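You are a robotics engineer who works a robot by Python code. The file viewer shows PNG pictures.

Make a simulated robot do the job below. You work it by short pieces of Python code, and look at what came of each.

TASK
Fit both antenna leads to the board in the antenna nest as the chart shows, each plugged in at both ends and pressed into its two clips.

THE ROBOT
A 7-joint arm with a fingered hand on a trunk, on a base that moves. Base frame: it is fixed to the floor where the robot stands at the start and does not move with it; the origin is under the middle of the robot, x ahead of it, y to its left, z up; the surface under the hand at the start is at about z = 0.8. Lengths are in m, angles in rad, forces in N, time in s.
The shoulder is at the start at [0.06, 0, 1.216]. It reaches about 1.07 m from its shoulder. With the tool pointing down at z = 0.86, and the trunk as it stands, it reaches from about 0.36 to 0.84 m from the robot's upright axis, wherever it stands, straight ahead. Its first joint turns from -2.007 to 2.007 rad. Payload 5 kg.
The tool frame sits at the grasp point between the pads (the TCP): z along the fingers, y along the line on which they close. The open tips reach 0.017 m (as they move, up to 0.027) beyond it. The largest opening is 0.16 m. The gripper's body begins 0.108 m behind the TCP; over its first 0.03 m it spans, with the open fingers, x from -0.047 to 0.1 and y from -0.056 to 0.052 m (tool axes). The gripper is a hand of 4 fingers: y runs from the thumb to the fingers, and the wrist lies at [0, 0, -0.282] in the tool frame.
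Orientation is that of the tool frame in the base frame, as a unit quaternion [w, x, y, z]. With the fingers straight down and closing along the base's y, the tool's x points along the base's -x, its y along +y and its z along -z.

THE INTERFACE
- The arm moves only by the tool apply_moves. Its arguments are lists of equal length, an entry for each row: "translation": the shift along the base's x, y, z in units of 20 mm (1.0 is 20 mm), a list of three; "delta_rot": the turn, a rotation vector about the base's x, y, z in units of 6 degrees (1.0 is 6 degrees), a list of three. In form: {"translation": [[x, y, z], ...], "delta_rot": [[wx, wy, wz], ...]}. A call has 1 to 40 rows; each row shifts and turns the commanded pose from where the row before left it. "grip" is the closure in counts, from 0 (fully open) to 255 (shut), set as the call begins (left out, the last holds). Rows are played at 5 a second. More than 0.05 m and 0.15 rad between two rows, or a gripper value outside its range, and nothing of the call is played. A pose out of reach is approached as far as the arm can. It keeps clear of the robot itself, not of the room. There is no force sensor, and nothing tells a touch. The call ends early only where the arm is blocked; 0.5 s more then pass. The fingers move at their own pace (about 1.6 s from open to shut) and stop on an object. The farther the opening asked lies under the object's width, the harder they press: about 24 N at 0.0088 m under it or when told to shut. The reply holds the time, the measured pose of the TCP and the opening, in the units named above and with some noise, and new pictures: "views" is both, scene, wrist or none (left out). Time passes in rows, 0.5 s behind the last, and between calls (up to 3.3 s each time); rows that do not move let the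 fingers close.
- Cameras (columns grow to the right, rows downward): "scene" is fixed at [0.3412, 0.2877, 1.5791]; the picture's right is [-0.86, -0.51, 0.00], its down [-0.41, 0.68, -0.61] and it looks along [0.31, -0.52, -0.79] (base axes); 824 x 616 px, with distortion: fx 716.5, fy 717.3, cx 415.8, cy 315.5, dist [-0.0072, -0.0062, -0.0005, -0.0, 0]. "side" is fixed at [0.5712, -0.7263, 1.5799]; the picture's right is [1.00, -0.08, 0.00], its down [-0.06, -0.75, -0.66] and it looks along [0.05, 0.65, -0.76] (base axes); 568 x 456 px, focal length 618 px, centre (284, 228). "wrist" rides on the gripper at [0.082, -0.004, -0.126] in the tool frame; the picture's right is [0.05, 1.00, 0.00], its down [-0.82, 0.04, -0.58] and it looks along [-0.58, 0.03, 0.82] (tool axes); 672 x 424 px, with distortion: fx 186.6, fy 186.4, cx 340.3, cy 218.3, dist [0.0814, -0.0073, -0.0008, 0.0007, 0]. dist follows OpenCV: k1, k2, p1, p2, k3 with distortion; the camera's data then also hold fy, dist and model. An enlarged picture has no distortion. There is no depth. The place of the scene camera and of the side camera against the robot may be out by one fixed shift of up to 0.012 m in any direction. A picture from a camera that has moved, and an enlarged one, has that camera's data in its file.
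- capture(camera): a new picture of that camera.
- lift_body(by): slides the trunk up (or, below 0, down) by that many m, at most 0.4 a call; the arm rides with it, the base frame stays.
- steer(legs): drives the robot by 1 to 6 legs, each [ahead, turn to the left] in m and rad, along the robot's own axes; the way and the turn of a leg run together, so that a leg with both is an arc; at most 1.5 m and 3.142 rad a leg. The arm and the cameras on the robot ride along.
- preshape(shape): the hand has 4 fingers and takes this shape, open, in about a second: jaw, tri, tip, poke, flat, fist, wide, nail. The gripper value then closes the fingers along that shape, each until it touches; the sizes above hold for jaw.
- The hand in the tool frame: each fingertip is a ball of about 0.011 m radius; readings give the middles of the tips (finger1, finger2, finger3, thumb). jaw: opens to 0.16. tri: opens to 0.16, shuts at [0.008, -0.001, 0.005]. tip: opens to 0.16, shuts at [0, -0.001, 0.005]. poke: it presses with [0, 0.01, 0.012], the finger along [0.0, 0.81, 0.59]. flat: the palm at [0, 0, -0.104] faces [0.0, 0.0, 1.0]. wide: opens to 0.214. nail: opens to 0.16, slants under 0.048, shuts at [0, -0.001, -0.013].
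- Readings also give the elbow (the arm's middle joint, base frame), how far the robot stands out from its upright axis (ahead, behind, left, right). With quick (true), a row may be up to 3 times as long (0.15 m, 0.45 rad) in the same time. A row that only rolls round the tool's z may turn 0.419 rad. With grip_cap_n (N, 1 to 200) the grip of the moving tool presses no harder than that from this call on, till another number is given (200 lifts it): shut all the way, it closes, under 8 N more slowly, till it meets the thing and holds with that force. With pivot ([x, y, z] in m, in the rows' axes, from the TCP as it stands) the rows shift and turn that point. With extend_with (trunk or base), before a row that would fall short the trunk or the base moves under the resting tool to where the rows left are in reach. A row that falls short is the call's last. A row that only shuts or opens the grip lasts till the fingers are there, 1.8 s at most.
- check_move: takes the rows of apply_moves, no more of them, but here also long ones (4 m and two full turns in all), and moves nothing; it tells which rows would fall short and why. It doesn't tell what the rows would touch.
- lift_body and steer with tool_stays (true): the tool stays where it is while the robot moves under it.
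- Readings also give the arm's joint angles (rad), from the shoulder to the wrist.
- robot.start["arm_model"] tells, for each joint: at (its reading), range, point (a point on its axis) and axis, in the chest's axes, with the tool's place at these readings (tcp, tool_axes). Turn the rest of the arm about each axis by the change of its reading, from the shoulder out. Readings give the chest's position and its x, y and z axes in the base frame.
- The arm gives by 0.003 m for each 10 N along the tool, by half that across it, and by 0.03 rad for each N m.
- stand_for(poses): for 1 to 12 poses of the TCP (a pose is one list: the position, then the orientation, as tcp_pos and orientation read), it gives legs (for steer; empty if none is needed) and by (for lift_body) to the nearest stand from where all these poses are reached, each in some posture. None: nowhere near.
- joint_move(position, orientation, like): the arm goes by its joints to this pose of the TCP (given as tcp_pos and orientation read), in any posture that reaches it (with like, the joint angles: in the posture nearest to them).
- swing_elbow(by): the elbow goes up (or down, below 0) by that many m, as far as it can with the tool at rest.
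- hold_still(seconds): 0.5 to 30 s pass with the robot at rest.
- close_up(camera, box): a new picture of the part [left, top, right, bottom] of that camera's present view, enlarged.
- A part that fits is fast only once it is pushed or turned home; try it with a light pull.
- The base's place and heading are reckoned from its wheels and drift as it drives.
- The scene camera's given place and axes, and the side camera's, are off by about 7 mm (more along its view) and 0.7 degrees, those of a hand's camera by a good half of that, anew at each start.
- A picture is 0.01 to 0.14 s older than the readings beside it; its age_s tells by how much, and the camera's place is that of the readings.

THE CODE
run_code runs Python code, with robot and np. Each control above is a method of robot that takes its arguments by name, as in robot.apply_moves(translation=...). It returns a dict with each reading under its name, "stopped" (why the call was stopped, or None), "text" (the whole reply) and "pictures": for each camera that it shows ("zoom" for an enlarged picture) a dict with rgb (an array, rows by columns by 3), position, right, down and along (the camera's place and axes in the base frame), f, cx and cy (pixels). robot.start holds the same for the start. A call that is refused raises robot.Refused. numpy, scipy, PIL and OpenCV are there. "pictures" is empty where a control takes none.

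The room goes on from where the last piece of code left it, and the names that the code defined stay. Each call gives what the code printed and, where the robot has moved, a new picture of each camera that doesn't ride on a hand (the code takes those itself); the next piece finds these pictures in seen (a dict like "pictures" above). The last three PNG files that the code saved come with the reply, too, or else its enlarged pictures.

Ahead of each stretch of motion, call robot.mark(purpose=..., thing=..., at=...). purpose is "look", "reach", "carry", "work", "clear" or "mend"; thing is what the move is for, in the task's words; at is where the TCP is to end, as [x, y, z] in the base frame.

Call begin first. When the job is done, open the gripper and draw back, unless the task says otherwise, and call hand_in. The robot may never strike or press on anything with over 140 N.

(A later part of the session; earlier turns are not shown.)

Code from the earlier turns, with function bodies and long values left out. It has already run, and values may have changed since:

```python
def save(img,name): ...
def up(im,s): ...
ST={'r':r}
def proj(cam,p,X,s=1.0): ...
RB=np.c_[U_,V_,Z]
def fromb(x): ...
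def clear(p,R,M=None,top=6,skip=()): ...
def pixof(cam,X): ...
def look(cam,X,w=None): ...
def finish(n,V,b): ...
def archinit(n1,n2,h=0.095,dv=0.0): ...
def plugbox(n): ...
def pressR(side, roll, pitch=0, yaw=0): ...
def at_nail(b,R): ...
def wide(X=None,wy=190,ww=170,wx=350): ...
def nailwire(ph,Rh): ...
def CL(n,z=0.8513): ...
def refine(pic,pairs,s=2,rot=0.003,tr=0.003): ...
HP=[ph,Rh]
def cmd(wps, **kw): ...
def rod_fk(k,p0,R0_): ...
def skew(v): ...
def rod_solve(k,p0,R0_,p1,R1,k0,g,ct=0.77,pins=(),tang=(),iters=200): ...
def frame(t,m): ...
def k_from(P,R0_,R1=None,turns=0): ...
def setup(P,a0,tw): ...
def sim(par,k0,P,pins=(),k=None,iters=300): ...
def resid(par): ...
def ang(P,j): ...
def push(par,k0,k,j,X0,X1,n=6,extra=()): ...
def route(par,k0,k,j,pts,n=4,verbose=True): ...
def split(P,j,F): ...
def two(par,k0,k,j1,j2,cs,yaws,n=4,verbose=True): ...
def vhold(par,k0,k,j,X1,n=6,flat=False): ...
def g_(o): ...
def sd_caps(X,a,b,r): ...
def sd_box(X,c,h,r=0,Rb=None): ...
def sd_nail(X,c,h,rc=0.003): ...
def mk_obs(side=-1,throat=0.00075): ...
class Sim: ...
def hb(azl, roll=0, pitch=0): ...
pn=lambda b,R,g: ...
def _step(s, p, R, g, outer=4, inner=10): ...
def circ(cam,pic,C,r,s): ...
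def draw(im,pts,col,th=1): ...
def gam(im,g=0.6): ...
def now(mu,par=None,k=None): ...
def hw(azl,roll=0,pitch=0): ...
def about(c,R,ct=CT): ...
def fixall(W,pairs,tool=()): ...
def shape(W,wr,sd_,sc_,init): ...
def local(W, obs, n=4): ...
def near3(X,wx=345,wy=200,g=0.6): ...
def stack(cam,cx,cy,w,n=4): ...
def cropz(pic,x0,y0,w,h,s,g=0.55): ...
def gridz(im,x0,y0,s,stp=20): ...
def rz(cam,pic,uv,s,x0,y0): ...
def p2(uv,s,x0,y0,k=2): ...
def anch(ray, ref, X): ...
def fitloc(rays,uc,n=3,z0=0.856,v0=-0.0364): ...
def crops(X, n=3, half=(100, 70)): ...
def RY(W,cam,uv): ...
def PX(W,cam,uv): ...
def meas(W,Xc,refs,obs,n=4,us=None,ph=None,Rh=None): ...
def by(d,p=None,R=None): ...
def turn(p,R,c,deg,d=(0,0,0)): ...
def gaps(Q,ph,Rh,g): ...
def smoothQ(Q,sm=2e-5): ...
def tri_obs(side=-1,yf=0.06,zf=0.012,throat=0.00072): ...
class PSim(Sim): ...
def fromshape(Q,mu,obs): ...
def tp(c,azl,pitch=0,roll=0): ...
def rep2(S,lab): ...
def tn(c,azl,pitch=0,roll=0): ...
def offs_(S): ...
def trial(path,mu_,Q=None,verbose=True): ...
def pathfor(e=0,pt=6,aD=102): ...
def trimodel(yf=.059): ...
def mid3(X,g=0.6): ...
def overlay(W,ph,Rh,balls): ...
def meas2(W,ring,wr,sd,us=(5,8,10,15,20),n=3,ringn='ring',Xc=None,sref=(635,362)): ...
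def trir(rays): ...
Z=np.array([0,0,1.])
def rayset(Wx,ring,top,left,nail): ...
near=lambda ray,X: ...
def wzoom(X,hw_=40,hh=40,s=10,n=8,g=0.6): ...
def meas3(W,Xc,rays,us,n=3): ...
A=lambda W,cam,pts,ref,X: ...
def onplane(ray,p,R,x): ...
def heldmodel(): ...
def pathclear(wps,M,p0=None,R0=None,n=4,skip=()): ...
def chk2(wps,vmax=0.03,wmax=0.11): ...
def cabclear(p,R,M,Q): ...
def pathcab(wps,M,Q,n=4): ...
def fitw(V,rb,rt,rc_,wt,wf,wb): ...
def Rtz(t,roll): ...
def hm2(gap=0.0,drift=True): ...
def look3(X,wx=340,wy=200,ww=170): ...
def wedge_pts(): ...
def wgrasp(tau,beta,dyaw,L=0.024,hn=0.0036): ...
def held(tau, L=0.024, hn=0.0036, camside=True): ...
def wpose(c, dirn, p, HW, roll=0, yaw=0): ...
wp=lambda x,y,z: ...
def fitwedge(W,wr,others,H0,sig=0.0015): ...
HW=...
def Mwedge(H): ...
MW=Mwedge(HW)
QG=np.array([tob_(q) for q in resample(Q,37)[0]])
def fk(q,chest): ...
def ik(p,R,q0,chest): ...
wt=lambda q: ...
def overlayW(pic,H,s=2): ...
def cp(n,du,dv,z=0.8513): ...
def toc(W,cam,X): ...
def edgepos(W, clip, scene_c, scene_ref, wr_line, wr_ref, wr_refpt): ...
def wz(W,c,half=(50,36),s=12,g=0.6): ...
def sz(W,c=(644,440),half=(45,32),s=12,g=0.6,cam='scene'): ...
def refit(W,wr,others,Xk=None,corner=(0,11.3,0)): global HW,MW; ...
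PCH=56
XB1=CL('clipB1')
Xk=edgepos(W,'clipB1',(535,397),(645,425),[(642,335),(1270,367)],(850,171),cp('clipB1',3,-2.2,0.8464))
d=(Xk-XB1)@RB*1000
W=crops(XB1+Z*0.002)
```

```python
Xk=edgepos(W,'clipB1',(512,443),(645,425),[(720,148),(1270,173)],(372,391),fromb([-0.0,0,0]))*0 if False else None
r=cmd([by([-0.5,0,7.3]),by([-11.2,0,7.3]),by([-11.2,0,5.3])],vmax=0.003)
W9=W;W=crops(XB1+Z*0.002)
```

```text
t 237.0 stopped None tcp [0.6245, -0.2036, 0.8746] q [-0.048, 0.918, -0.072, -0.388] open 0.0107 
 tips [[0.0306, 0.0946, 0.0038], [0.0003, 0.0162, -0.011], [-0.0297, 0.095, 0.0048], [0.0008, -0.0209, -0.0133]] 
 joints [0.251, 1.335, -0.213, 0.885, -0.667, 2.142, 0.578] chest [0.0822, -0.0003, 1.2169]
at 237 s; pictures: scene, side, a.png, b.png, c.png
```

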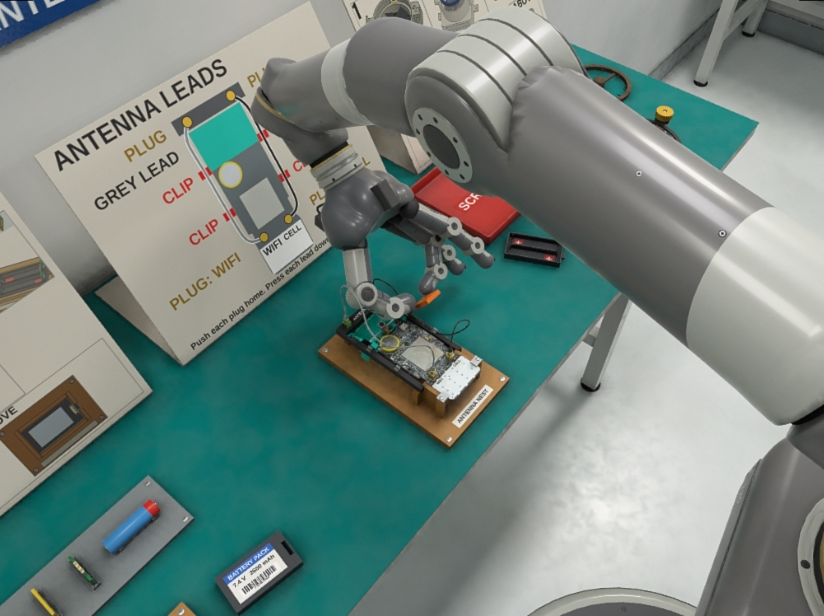

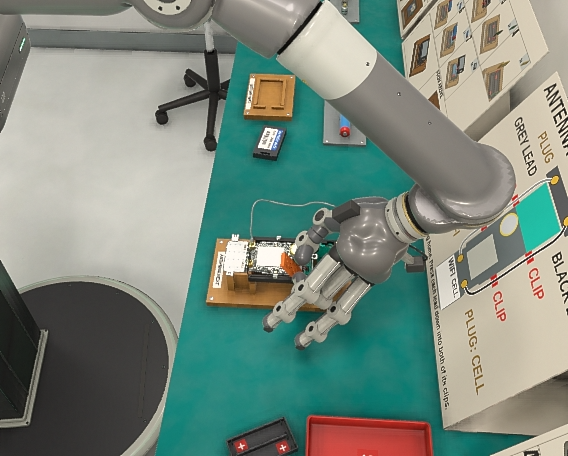

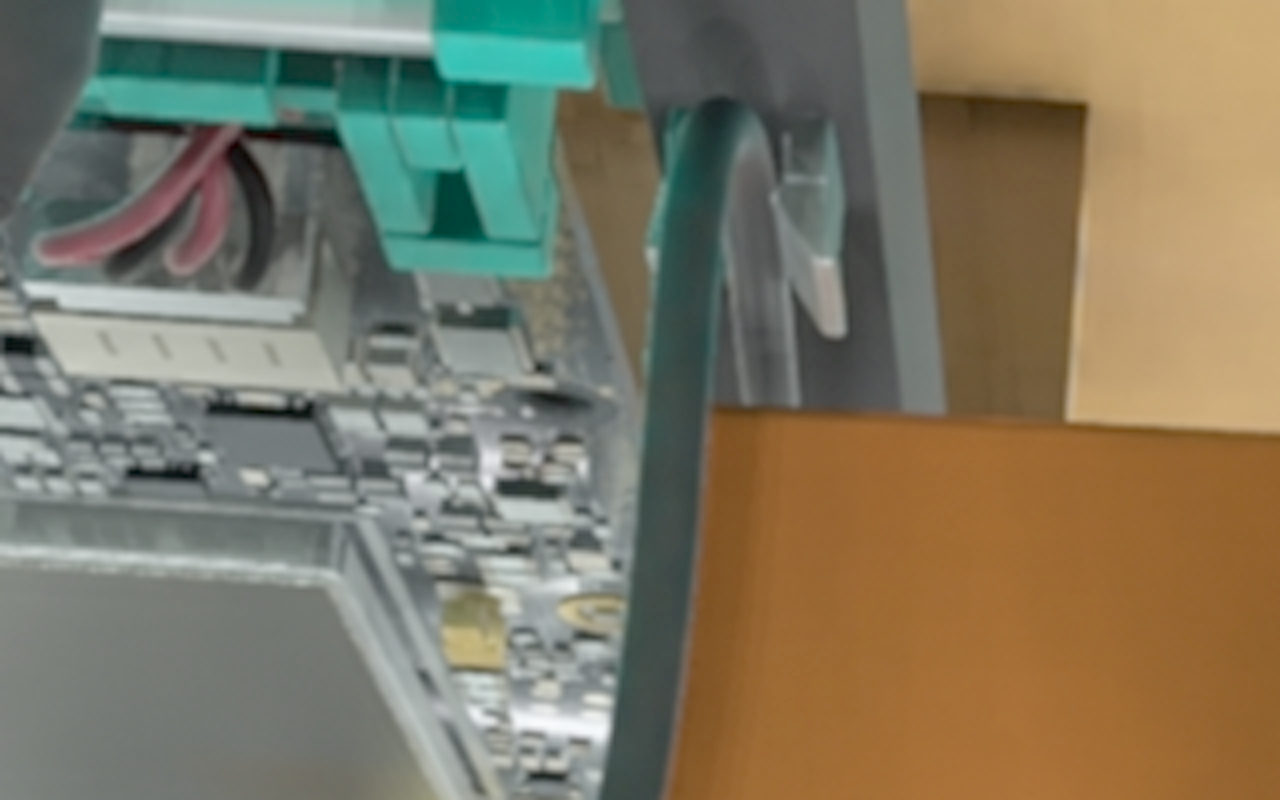

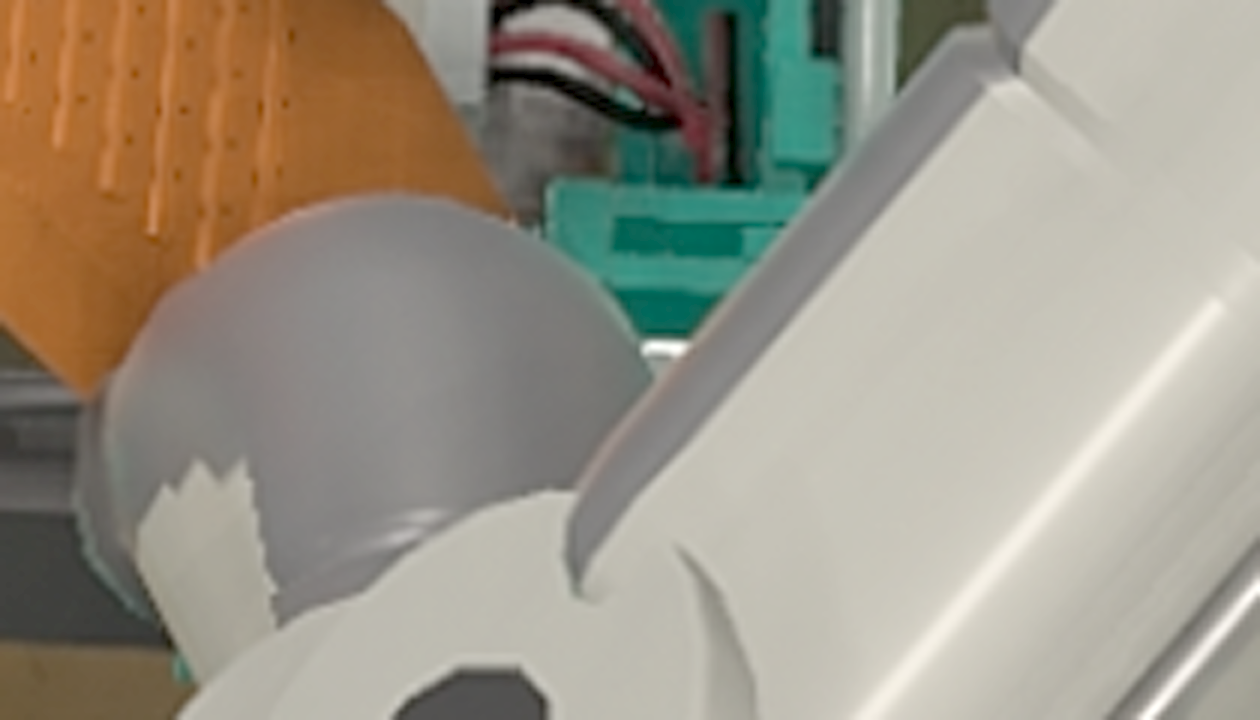

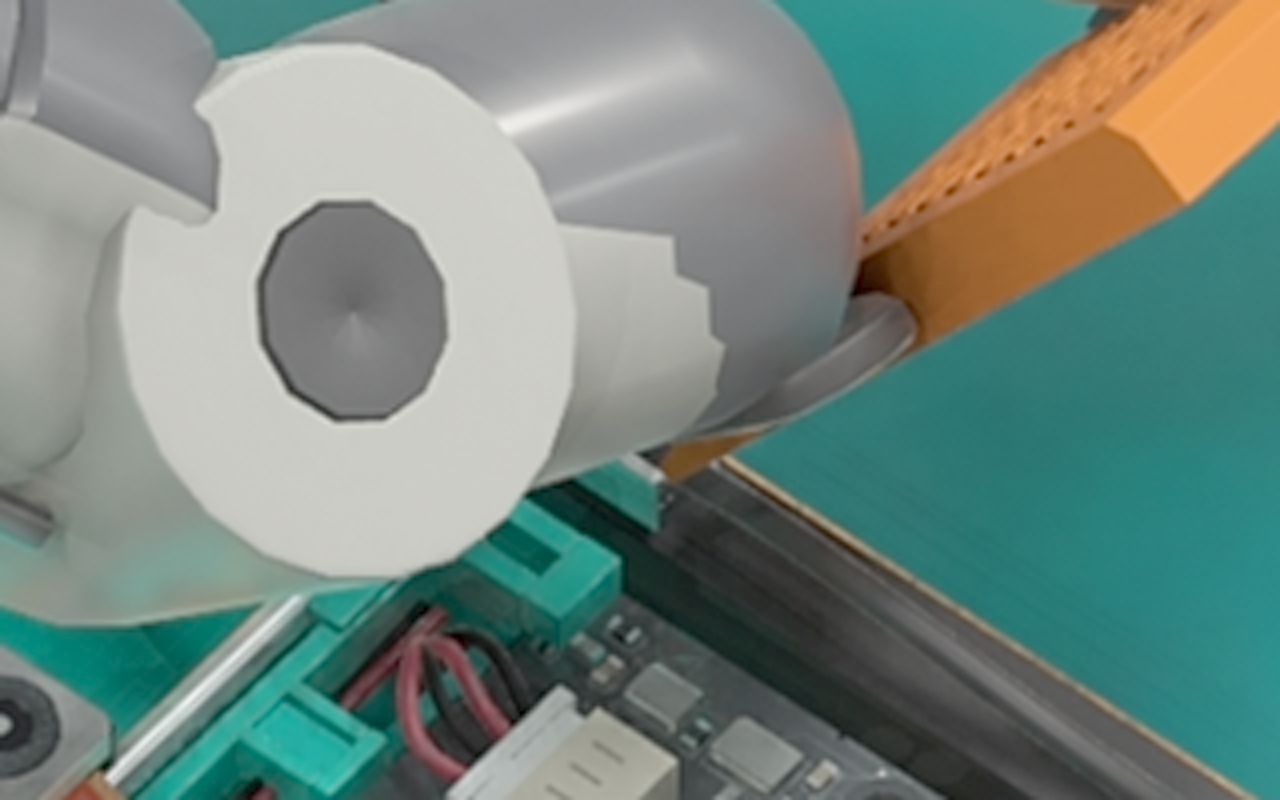

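```python
Xk=edgepos(W,'clipB1',(675,484),(645,425),[(720,407),(1270,433)],(832,119),cp('clipB1',3,-2.2,0.8464))
d=(Xk-XB1)@RB*1000
du=np.clip(-4.9-d[0],-1.5,1.0);print(du)
r=cmd([by([du,0,-1.0]),by([du,0,847.0-Xk[2]*1000])],vmax=0.0012)
W10=W;W=crops(XB1+Z*0.002)
```

```text
corner rel clip [-4.39  2.93  1.64] z 852.9
-0.5090633863286573
t 238.7 stopped None tcp [0.6251, -0.2052, 0.8683] q [-0.048, 0.918, -0.072, -0.388] open 0.0107 
 tips [[0.0306, 0.0946, 0.0038], [0.0003, 0.0162, -0.011], [-0.0297, 0.095, 0.0048], [0.0008, -0.0209, -0.0133]] 
 joints [0.253, 1.347, -0.213, 0.876, -0.663, 2.135, 0.583] chest [0.082, -0.0003, 1.217]
at 239 s; pictures: scene, side, a.png, b.png, c.png
```

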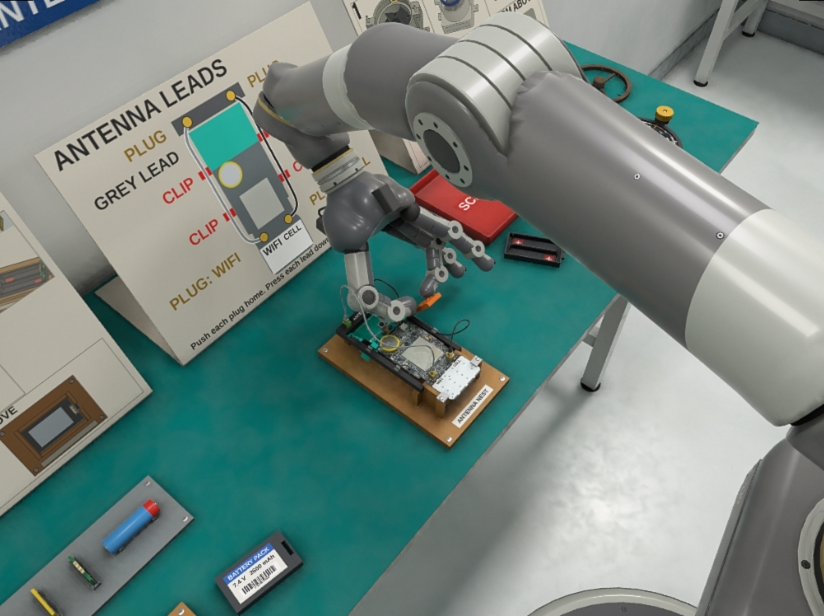

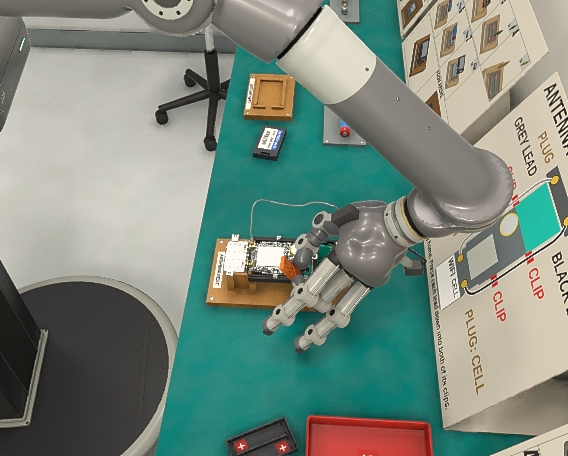

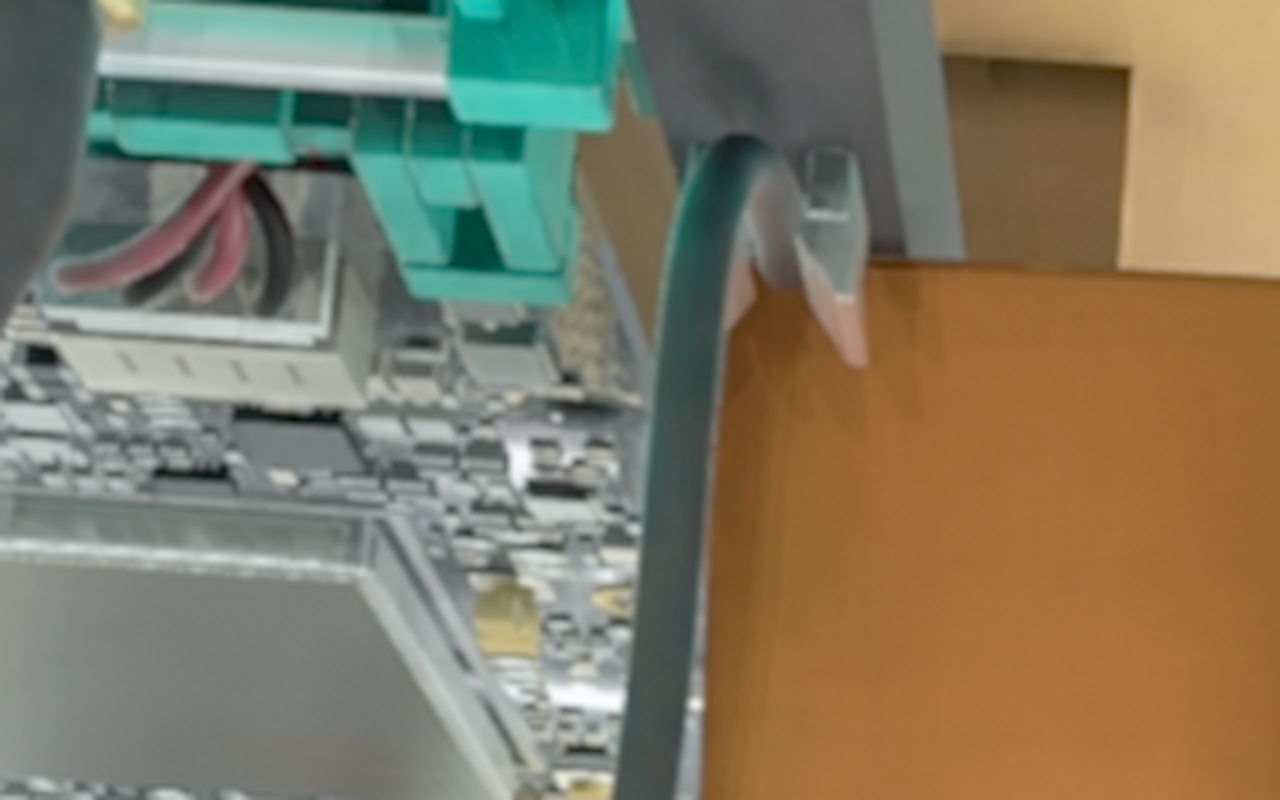

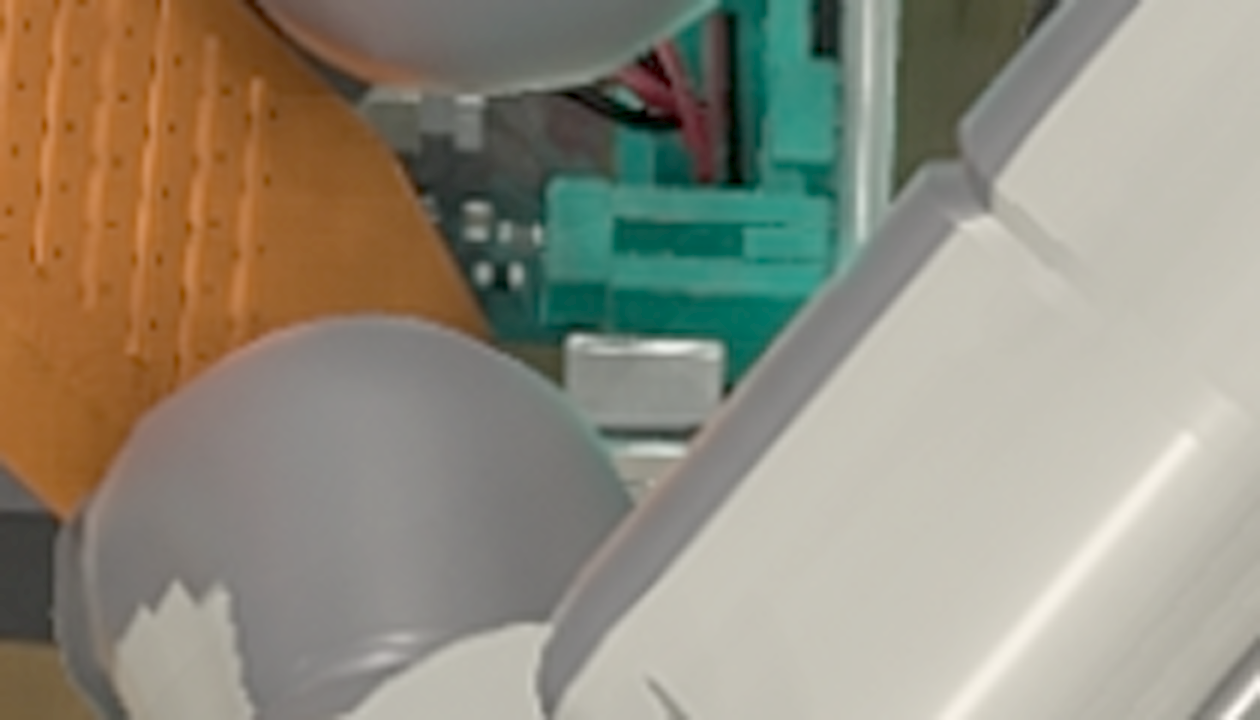

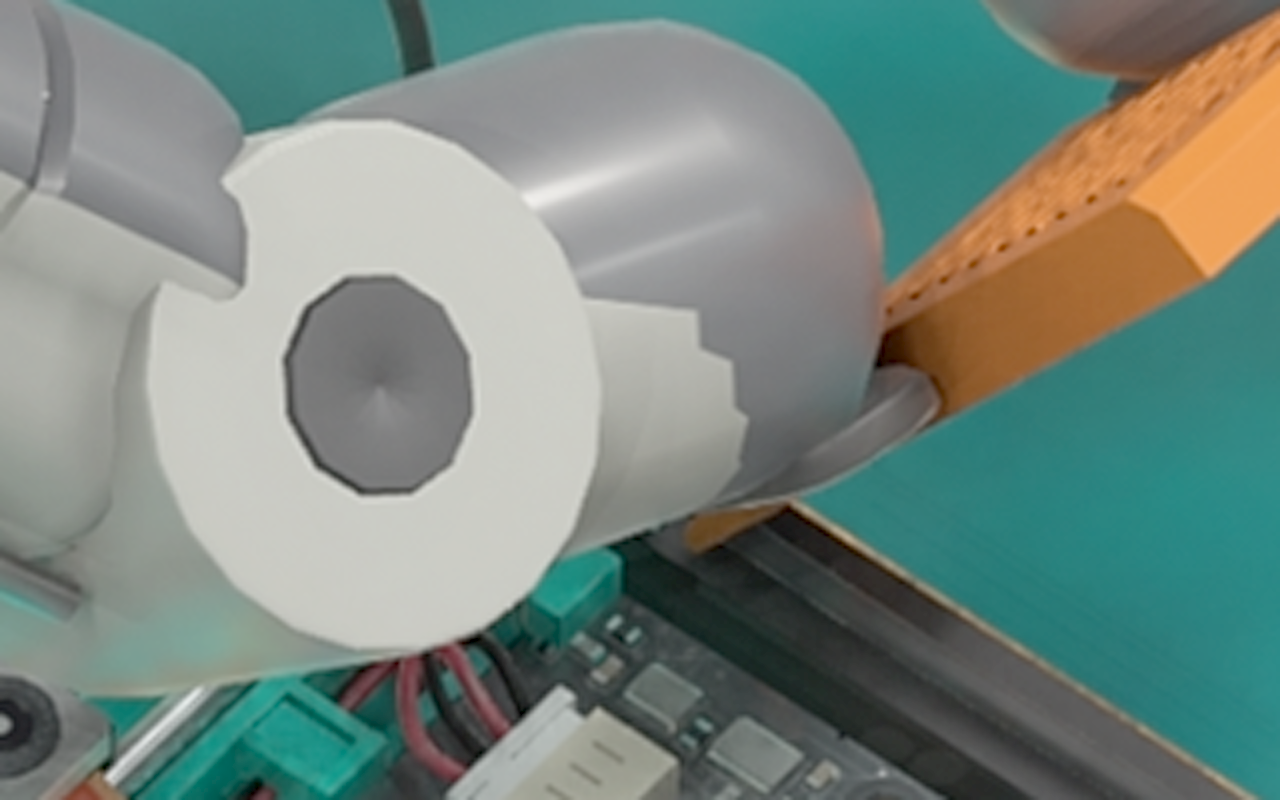

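```python
QBn=np.array([[-131.3,-16.6,869.2],[-129.6,-20.3,883.6],[-127.5,-28.7,895.6],[-129.9,-42.8,896.5],[-133,-52.8,886.2],[-131.2,-53.3,871.8],[-123.2,-47.1,860.8],[-111.8,-40.5,853],[-97.7,-36.9,848.4],[-80,-36,847.5],[-60,-36,847.5],[-42,-36,847.5],[-33,-35,852],[-28,-34,866],[-24,-32,882],[-15,-29,894],[-3,-26,890],[0.1,-26.1,869.1]])/1000
a_=by([-0.5,0,10]);b_=wpose([-72,-56,885],1,56,HW);c_=wpose([-85,-56,945],1,50,HW)
def ywp(c,yaw,p): return wpose(c,1,p,HW,yaw=yaw)
d_=ywp([-80,-25,972],55,36);e_=ywp([-82,25,972],125,36);f_2=wpose([-87,57,950],-1,50,HW);g_=wpose([-87,57,922],-1,56,HW)
wps=[a_,b_,c_,d_,e_,f_2,g_]
pathclear(wps,MW,skip=('orange',));pathcab(wps,MW,QG,6);pathcab(wps,MW,QBn,6);chk2(wps,0.03,0.14)
for c in([-87,52,890],[-87,44,860],[-87,43.3,847],[-98,43.3,847],[-53,44.6,847],[-42,44.6,847]):
    w=wpose(c,-1,56,HW);print(c,clear(*w,MW,3),cabclear(*w,MW,QBn))
```

```text
0 [(0.5, 'wedge', 'clipB1'), (1.1, 'wedge', 'clipB1'), (3.2, 'wedge', 'clipB1'), (5.5, 'wedge', 'clipB1')]
1 [(14.0, 'wedge', 'clipB1'), (22.1, 'wedge', 'teal'), (29.8, 'wedge', 'teal'), (37.9, 'wedge', 'teal')]
2 [(50.7, 'wedge', 'clipB2'), (64.6, 'wedge', 'clipB2'), (79.0, 'wedge', 'clipB2'), (90.6, 'wedge', 'plug_cell')]
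3 [(94.8, 'wedge', 'plug_cell'), (99.5, 'wedge', 'plug_cell'), (104.1, 'park1d', 'plug_antB'), (97.8, 'park1d', 'plug_antB')]
4 [(87.3, 'park1d', 'plug_antB'), (88.5, 'park1d', 'plug_antG'), (88.6, 'park1d', 'plug_antG'), (100.7, 'park1d', 'plug_antG')]
5 [(103.4, 'wedge', 'plug_wifi'), (98.8, 'wedge', 'plug_wifi'), (95.5, 'wedge', 'plug_wifi'), (94.0, 'wedge', 'plug_wifi')]
6 [(88.0, 'wedge', 'plug_wifi'), (82.2, 'wedge', 'plug_wifi'), (76.6, 'wedge', 'plug_wifi'), (70.8, 'wedge', 'clipG2')]
0 [(5.2, 'tdip'), (5.3, 'tdip'), (5.2, 'tdip'), (5.2, 'tdip'), (4.9, 'tdip'), (4.5, 'tdip')]
1 [(7.1, 'tdip'), (7.7, 'tdip'), (8.9, 'tdip'), (10.8, 'tdip'), (11.8, 'tdip'), (14.0, 'tdip')]
2 [(17.9, 'tdip'), (25.3, 'tdip'), (34.2, 'tdip'), (43.6, 'tdip'), (53.5, 'tdip'), (63.5, 'tdip')]
3 [(71.4, 'tdip'), (69.5, 'tdip'), (69.1, 'tdip'), (70.3, 'tdip'), (72.5, 'tdip'), (75.6, 'tdip')]
4 [(69.0, 'park1d'), (50.3, 'park1d'), (35.2, 'park1d'), (28.6, 'park1d'), (36.3, 'park1d'), (50.8, 'park1d')]
5 [(51.0, 'wedge'), (48.8, 'wedge'), (44.8, 'wedge'), (41.2, 'wedge'), (38.2, 'wedge'), (36.0, 'wedge')]
6 [(31.9, 'wedge'), (27.8, 'wedge'), (23.5, 'wedge'), (19.2, 'wedge'), (14.8, 'wedge'), (10.4, 'wedge')]
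0 [(1.6, 'wedge'), (3.1, 'wedge'), (4.8, 'wedge'), (6.4, 'wedge'), (8.1, 'wedge'), (9.7, 'wedge')]
1 [(14.2, 'wedge'), (18.7, 'wedge'), (23.4, 'wedge'), (28.3, 'wedge'), (33.3, 'wedge'), (38.3, 'wedge')]
2 [(43.7, 'wedge'), (47.2, 'wedge'), (51.0, 'wedge'), (55.1, 'wedge'), (59.5, 'wedge'), (64.8, 'wedge')]
3 [(67.9, 'wedge'), (71.2, 'wedge'), (74.6, 'wedge'), (78.1, 'wedge'), (81.8, 'wedge'), (77.5, 'park1d')]
4 [(67.5, 'park1d'), (66.0, 'park1d'), (73.5, 'park1d'), (87.1, 'park1d'), (94.3, 'wedge'), (96.9, 'wedge')]
5 [(95.6, 'wedge'), (93.8, 'tdip'), (91.5, 'tdip'), (90.5, 'tdip'), (90.6, 'tdip'), (92.5, 'tdip')]
6 [(88.4, 'tdip'), (84.3, 'tdip'), (80.3, 'tdip'), (76.4, 'tdip'), (72.5, 'tdip'), (68.6, 'tdip')]
30 rows every row is in reach
fingertips at the last pose, as now bent (base frame): [[0.628, -0.003, 0.915], [0.625, -0.081, 0.95], [0.671, -0.008, 0.958], [0.617, -0.117, 0.953]]
[-87, 52, 890] [(38.6, 'wedge', 'clipG2'), (53.8, 'tdip', 'plug_wifi'), (55.4, 'ttip', 'plug_wifi')] (37.8, 'tdip')
[-87, 44, 860] [(8.7, 'wedge', 'clipG2'), (26.9, 'tnail', 'clipG2'), (27.9, 'ttip', 'clipG2')] (9.5, 'tdip')
[-87, 43.3, 847] [(0.5, 'wedge', 'railG'), (15.0, 'tnail', 'clipG2'), (15.3, 'ttip', 'clipG2')] (0.4, 'tdip')
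[-98, 43.3, 847] [(0.5, 'wedge', 'clipG2'), (12.7, 'tnail', 'clipG2'), (15.1, 'ttip', 'clipG2')] (1.5, 'tdip')
[-53, 44.6, 847] [(0.5, 'wedge', 'clipG1'), (12.6, 'tnail', 'clipG1'), (13.8, 'ttip', 'coin')] (26.8, 'tdip')
[-42, 44.6, 847] [(0.5, 'wedge', 'railG'), (12.5, 'tdip', 'camm'), (15.0, 'tnail', 'teal')] (27.4, 'tdip')
at 239 s; pictures: scene, side
```

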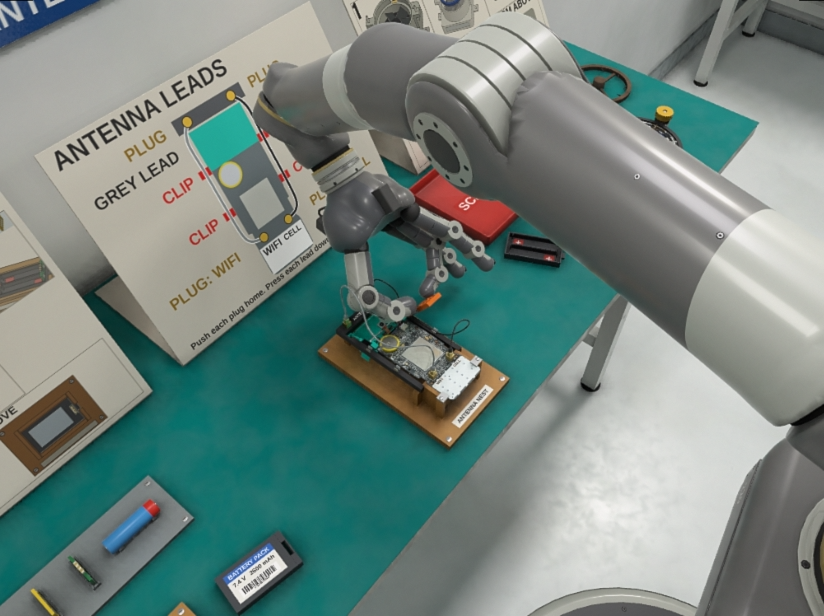

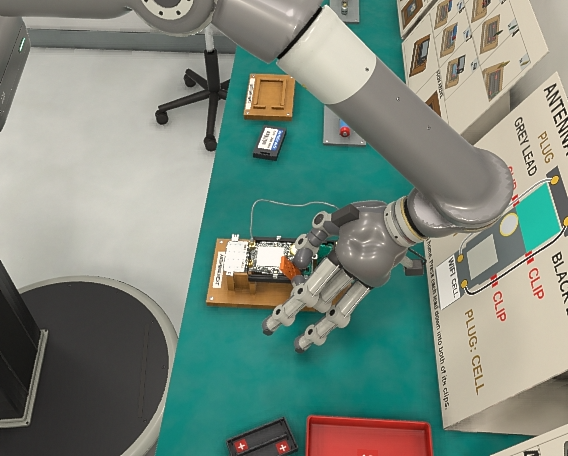

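```python
robot.mark(purpose='carry',thing='wedge to the grey lead',at=g_[0].round(4).tolist())
r=cmd([a_,b_,c_],vmax=0.014,wmax=0.1)
def clipshots(names,n=4,half=(42,30),s=9):
    rows=[]
    for cam,w in(('scene',130),('side',90)):
        row=[]
        for nm in names:
            X=CL(nm)-Z*0.002;u=pixof(cam,X);P=stack(cam,u[0],u[1],w,n);c=proj(cam,P,X)[0].astype(int)
            row.append(cropz(P,c[0]-half[0],c[1]-half[1],2*half[0],2*half[1],s,0.6))
        rows.append(np.hstack(row))
    return np.vstack(rows)
save(clipshots(['clipB1','clipB2']),'b')
Pw=stack('wrist',336,60,170,3);save(gam(up(Pw['rgb'],2),.6),'a')
Xg=fromb([-0.068,0.0,0.875]);Ps=look('scene',Xg,180);save(up(Ps['rgb'],1.5),'c')
```

```text
t 241.0 stopped None tcp [0.5896, -0.2106, 0.9662] q [-0.046, 0.937, -0.073, -0.338] open 0.0107 
 tips [[0.0306, 0.0946, 0.0038], [0.0003, 0.0162, -0.011], [-0.0297, 0.095, 0.0048], [0.0008, -0.0209, -0.0133]] 
 joints [0.26, 0.99, -0.197, 1.281, -0.586, 1.904, 0.675] chest [0.0828, -0.0001, 1.2175]
at 241 s; pictures: scene, side, b.png, a.png, c.png
```

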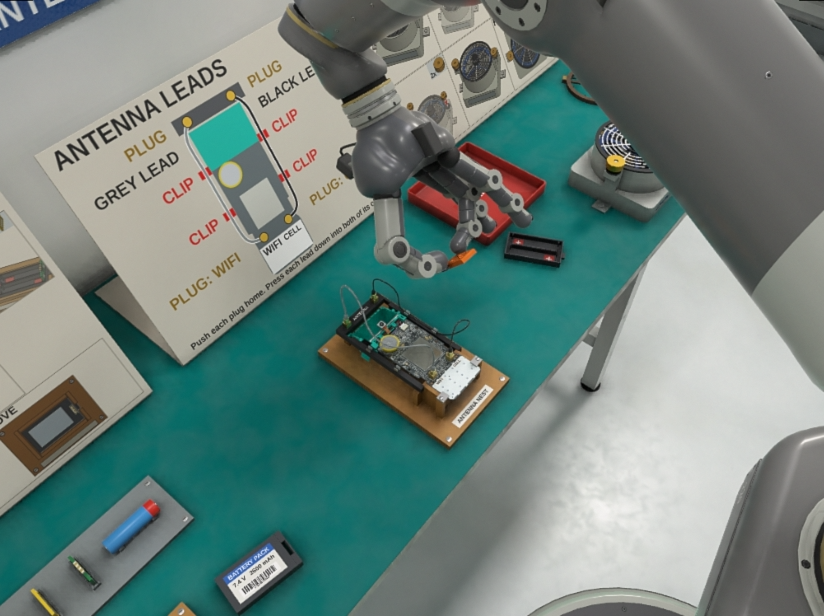

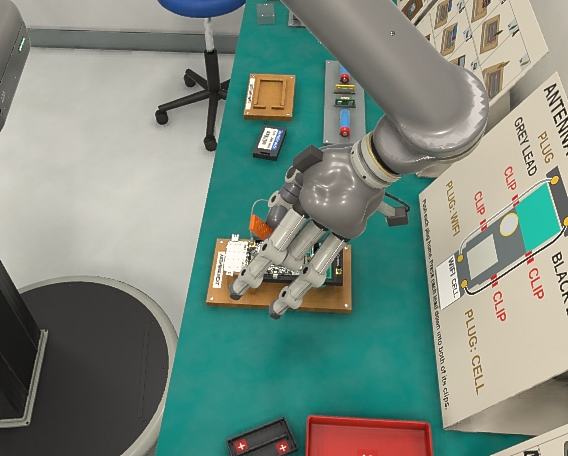

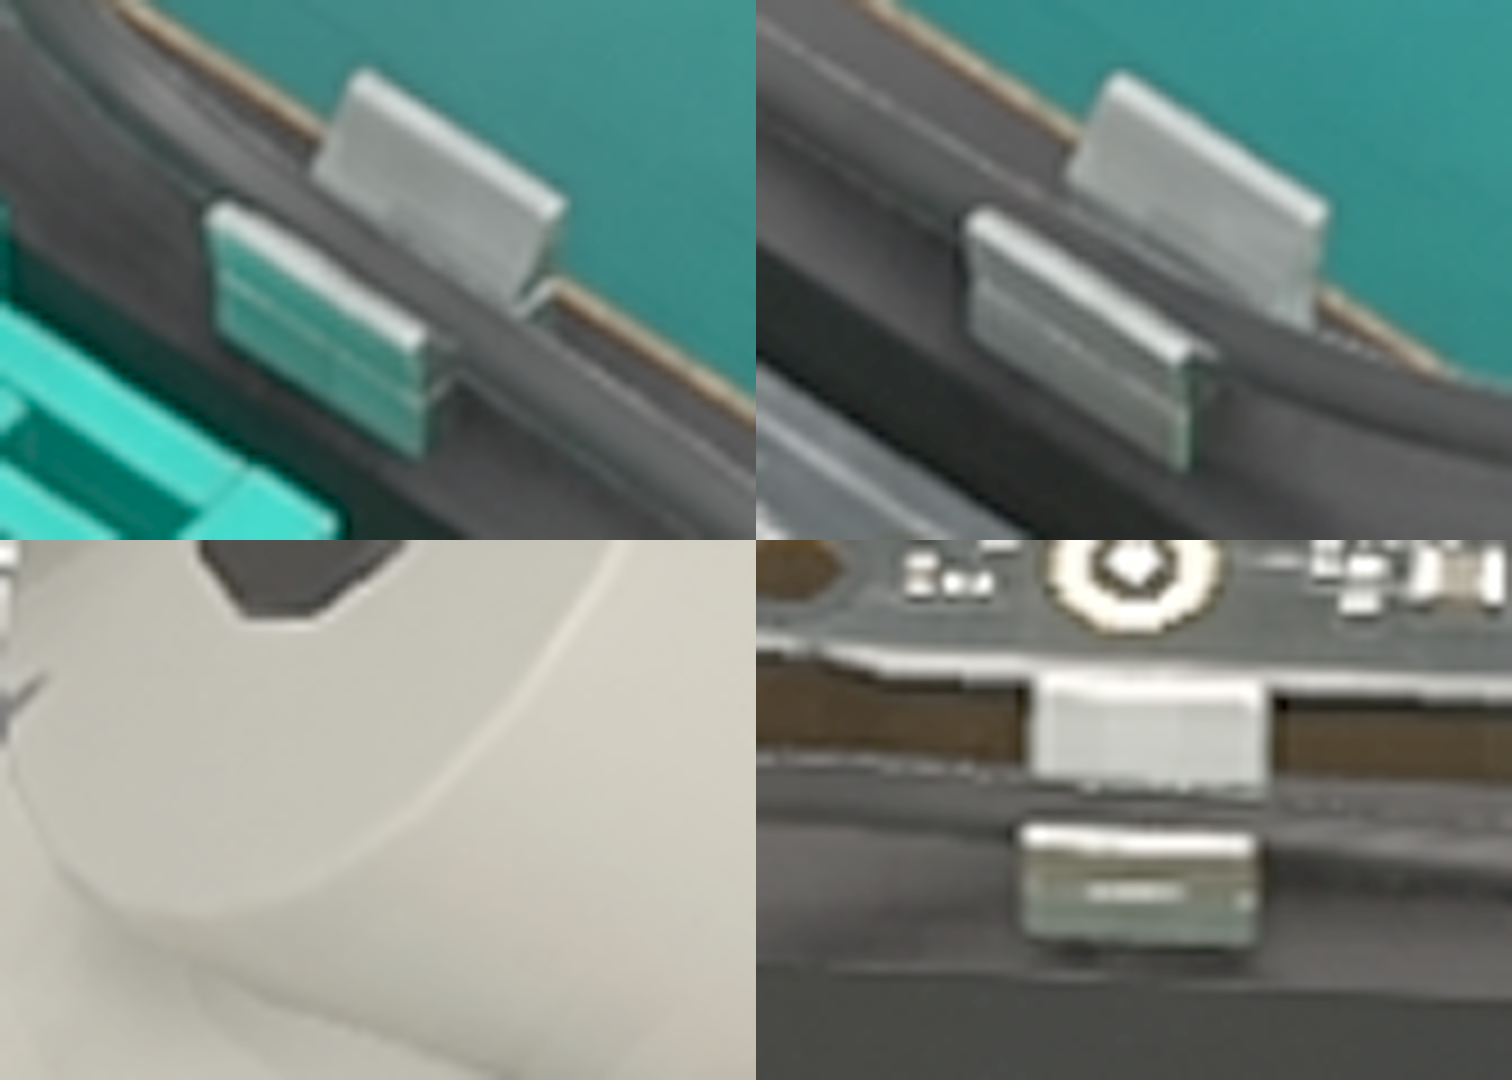

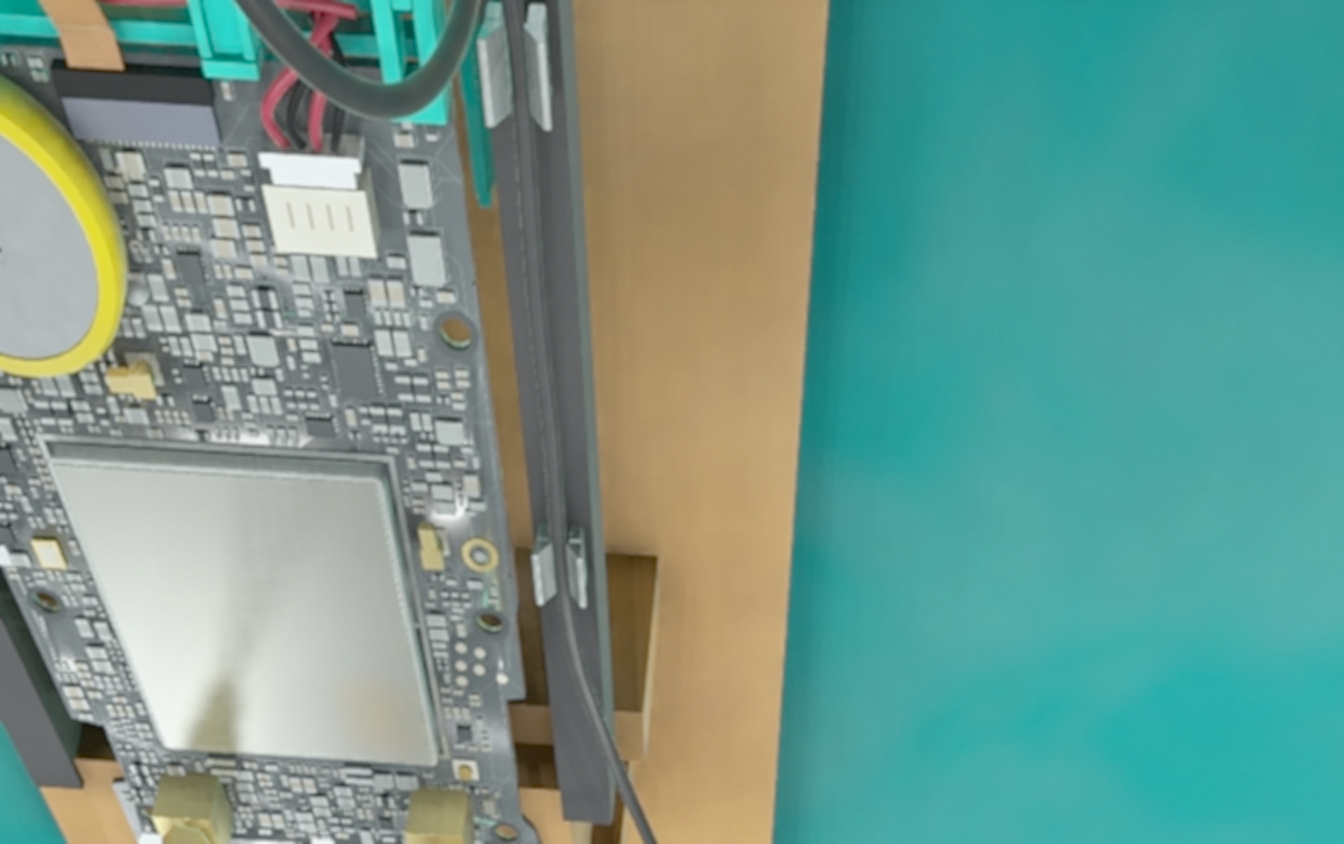

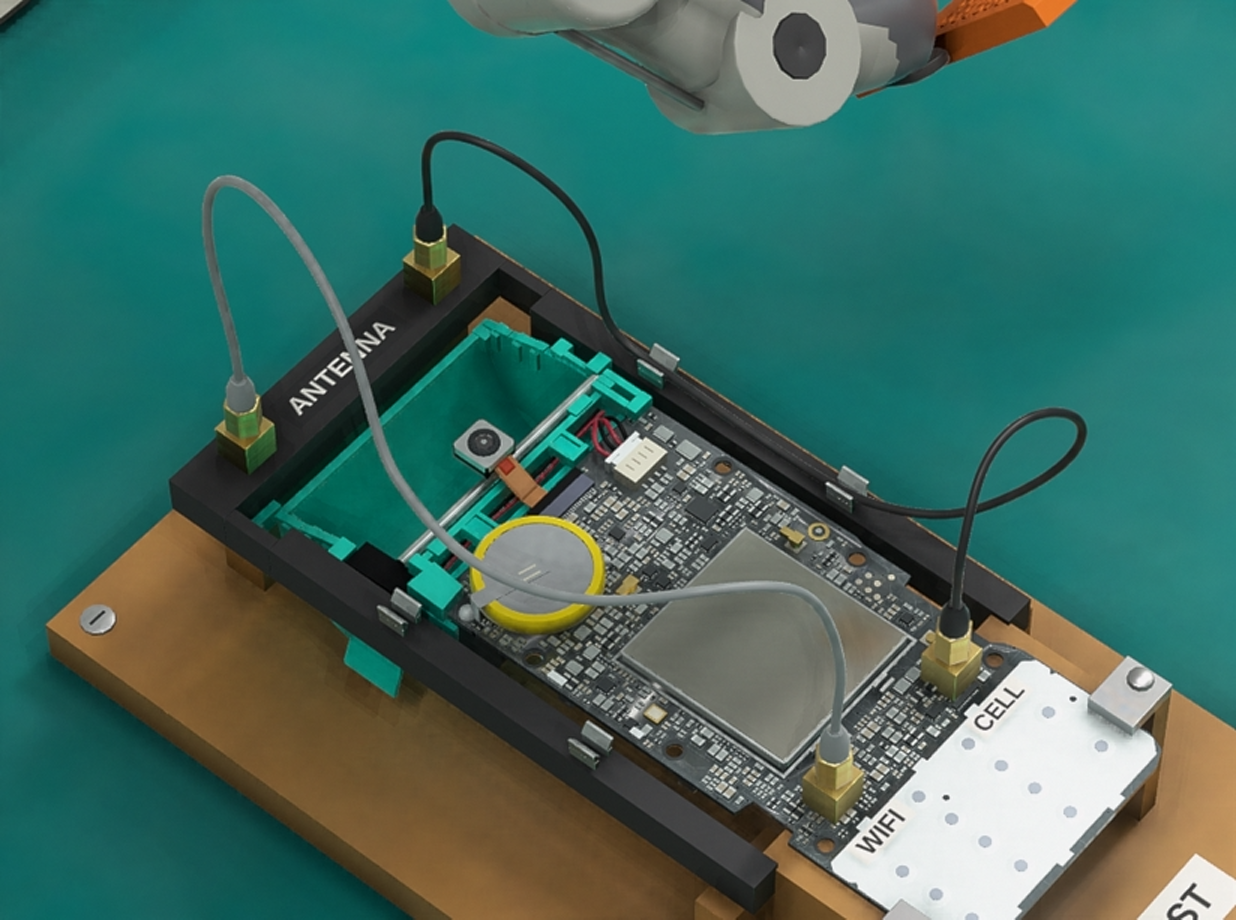

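```python
for pch in(48,52,56,60):
  for rl in(0,-5,-8,-11):
    out=[]
    for c in([-87,43.3,846.9+rl*0.11],[-98,43.3,846.9+rl*0.11]):
        w=wpose(c,-1,pch,HW,roll=rl);out.append(cabclear(*w,MW,QBn)[0])
    print(pch,rl,out,clear(*w,MW,2),np.round(RB.T@w[1][:,1],2))
```

```text
48 0 [8.7, 0.4] [(-0.1, 'wedge', 'clipG2'), (11.6, 'tnail', 'clipG2')] [ 0.03  1.   -0.04]
48 -5 [13.0, 5.9] [(-0.2, 'wedge', 'clipG2'), (11.8, 'tnail', 'clipG2')] [ 0.03  0.99 -0.12]
48 -8 [15.8, 9.9] [(-0.3, 'wedge', 'clipG2'), (12.0, 'tnail', 'clipG2')] [ 0.03  0.98 -0.18]
48 -11 [19.1, 13.8] [(-0.4, 'wedge', 'clipG2'), (9.9, 'park1d', 'table')] [ 0.03  0.97 -0.23]
52 0 [4.2, 3.0] [(0.1, 'wedge', 'clipG2'), (12.1, 'tnail', 'clipG2')] [ 0.03  1.   -0.03]
52 -5 [9.0, 3.7] [(0.1, 'wedge', 'clipG2'), (12.4, 'tnail', 'clipG2')] [ 0.03  0.99 -0.12]
52 -8 [12.1, 7.7] [(-0.0, 'wedge', 'clipG2'), (12.5, 'tnail', 'clipG2')] [ 0.03  0.98 -0.17]
52 -11 [15.6, 11.8] [(-0.1, 'wedge', 'clipG2'), (9.8, 'park1d', 'table')] [ 0.03  0.97 -0.22]
56 0 [0.4, 1.5] [(0.4, 'wedge', 'clipG2'), (12.6, 'tnail', 'clipG2')] [ 0.04  1.   -0.03]
56 -5 [5.1, 3.1] [(0.3, 'wedge', 'clipG2'), (12.8, 'tnail', 'clipG2')] [ 0.04  0.99 -0.12]
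56 -8 [8.4, 6.4] [(0.2, 'wedge', 'clipG2'), (13.0, 'tnail', 'clipG2')] [ 0.04  0.98 -0.17]
56 -11 [12.2, 10.3] [(0.2, 'wedge', 'clipG2'), (9.6, 'park1d', 'table')] [ 0.04  0.97 -0.22]
60 0 [0.8, 0.8] [(0.4, 'wedge', 'railG'), (12.7, 'tdip', 'plug_wifi')] [ 0.04  1.   -0.03]
60 -5 [1.3, 3.4] [(0.3, 'wedge', 'railG'), (13.2, 'tnail', 'clipG2')] [ 0.04  0.99 -0.12]
60 -8 [4.9, 6.3] [(0.3, 'wedge', 'railG'), (13.4, 'tnail', 'clipG2')] [ 0.04  0.99 -0.17]
60 -11 [8.9, 9.6] [(0.3, 'wedge', 'railG'), (9.5, 'park1d', 'table')] [ 0.04  0.97 -0.22]
at 241 s; pictures: none, as the robot has not moved
```

```python
RL=-8
f_2=wpose([-87,57,950],-1,50,HW,roll=-4);g_=wpose([-87,57,921],-1,56,HW,roll=RL)
r=cmd([d_,e_,f_2,g_],vmax=0.022,wmax=0.12)
Xe=HP[0]+HP[1]@HW[0]
W={'pose':ST['r'],'tips':stack('wrist',336,150,200,2),'side':look('side',Xe,90),'scene':look('scene',Xe,130)}
save(gam(up(W['tips']['rgb'],2),.8),'a');save(gam(up(W['side']['rgb'],2),.8),'b');save(gam(up(W['scene']['rgb'],1.5),.8),'c')
```

```text
t 248.5 stopped None tcp [0.6317, -0.0952, 0.9408] q [0.383, 0.047, 0.916, -0.112] open 0.0107 
 tips [[0.0306, 0.0946, 0.0038], [0.0003, 0.0162, -0.011], [-0.0297, 0.095, 0.0048], [0.0008, -0.0209, -0.0133]] 
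 joints [-0.991, 1.098, -1.089, 2.538, -0.122, -0.984, -0.262] chest [0.0838, -0.0002, 1.2159]
at 248 s; pictures: scene, side, a.png, b.png, c.png
```

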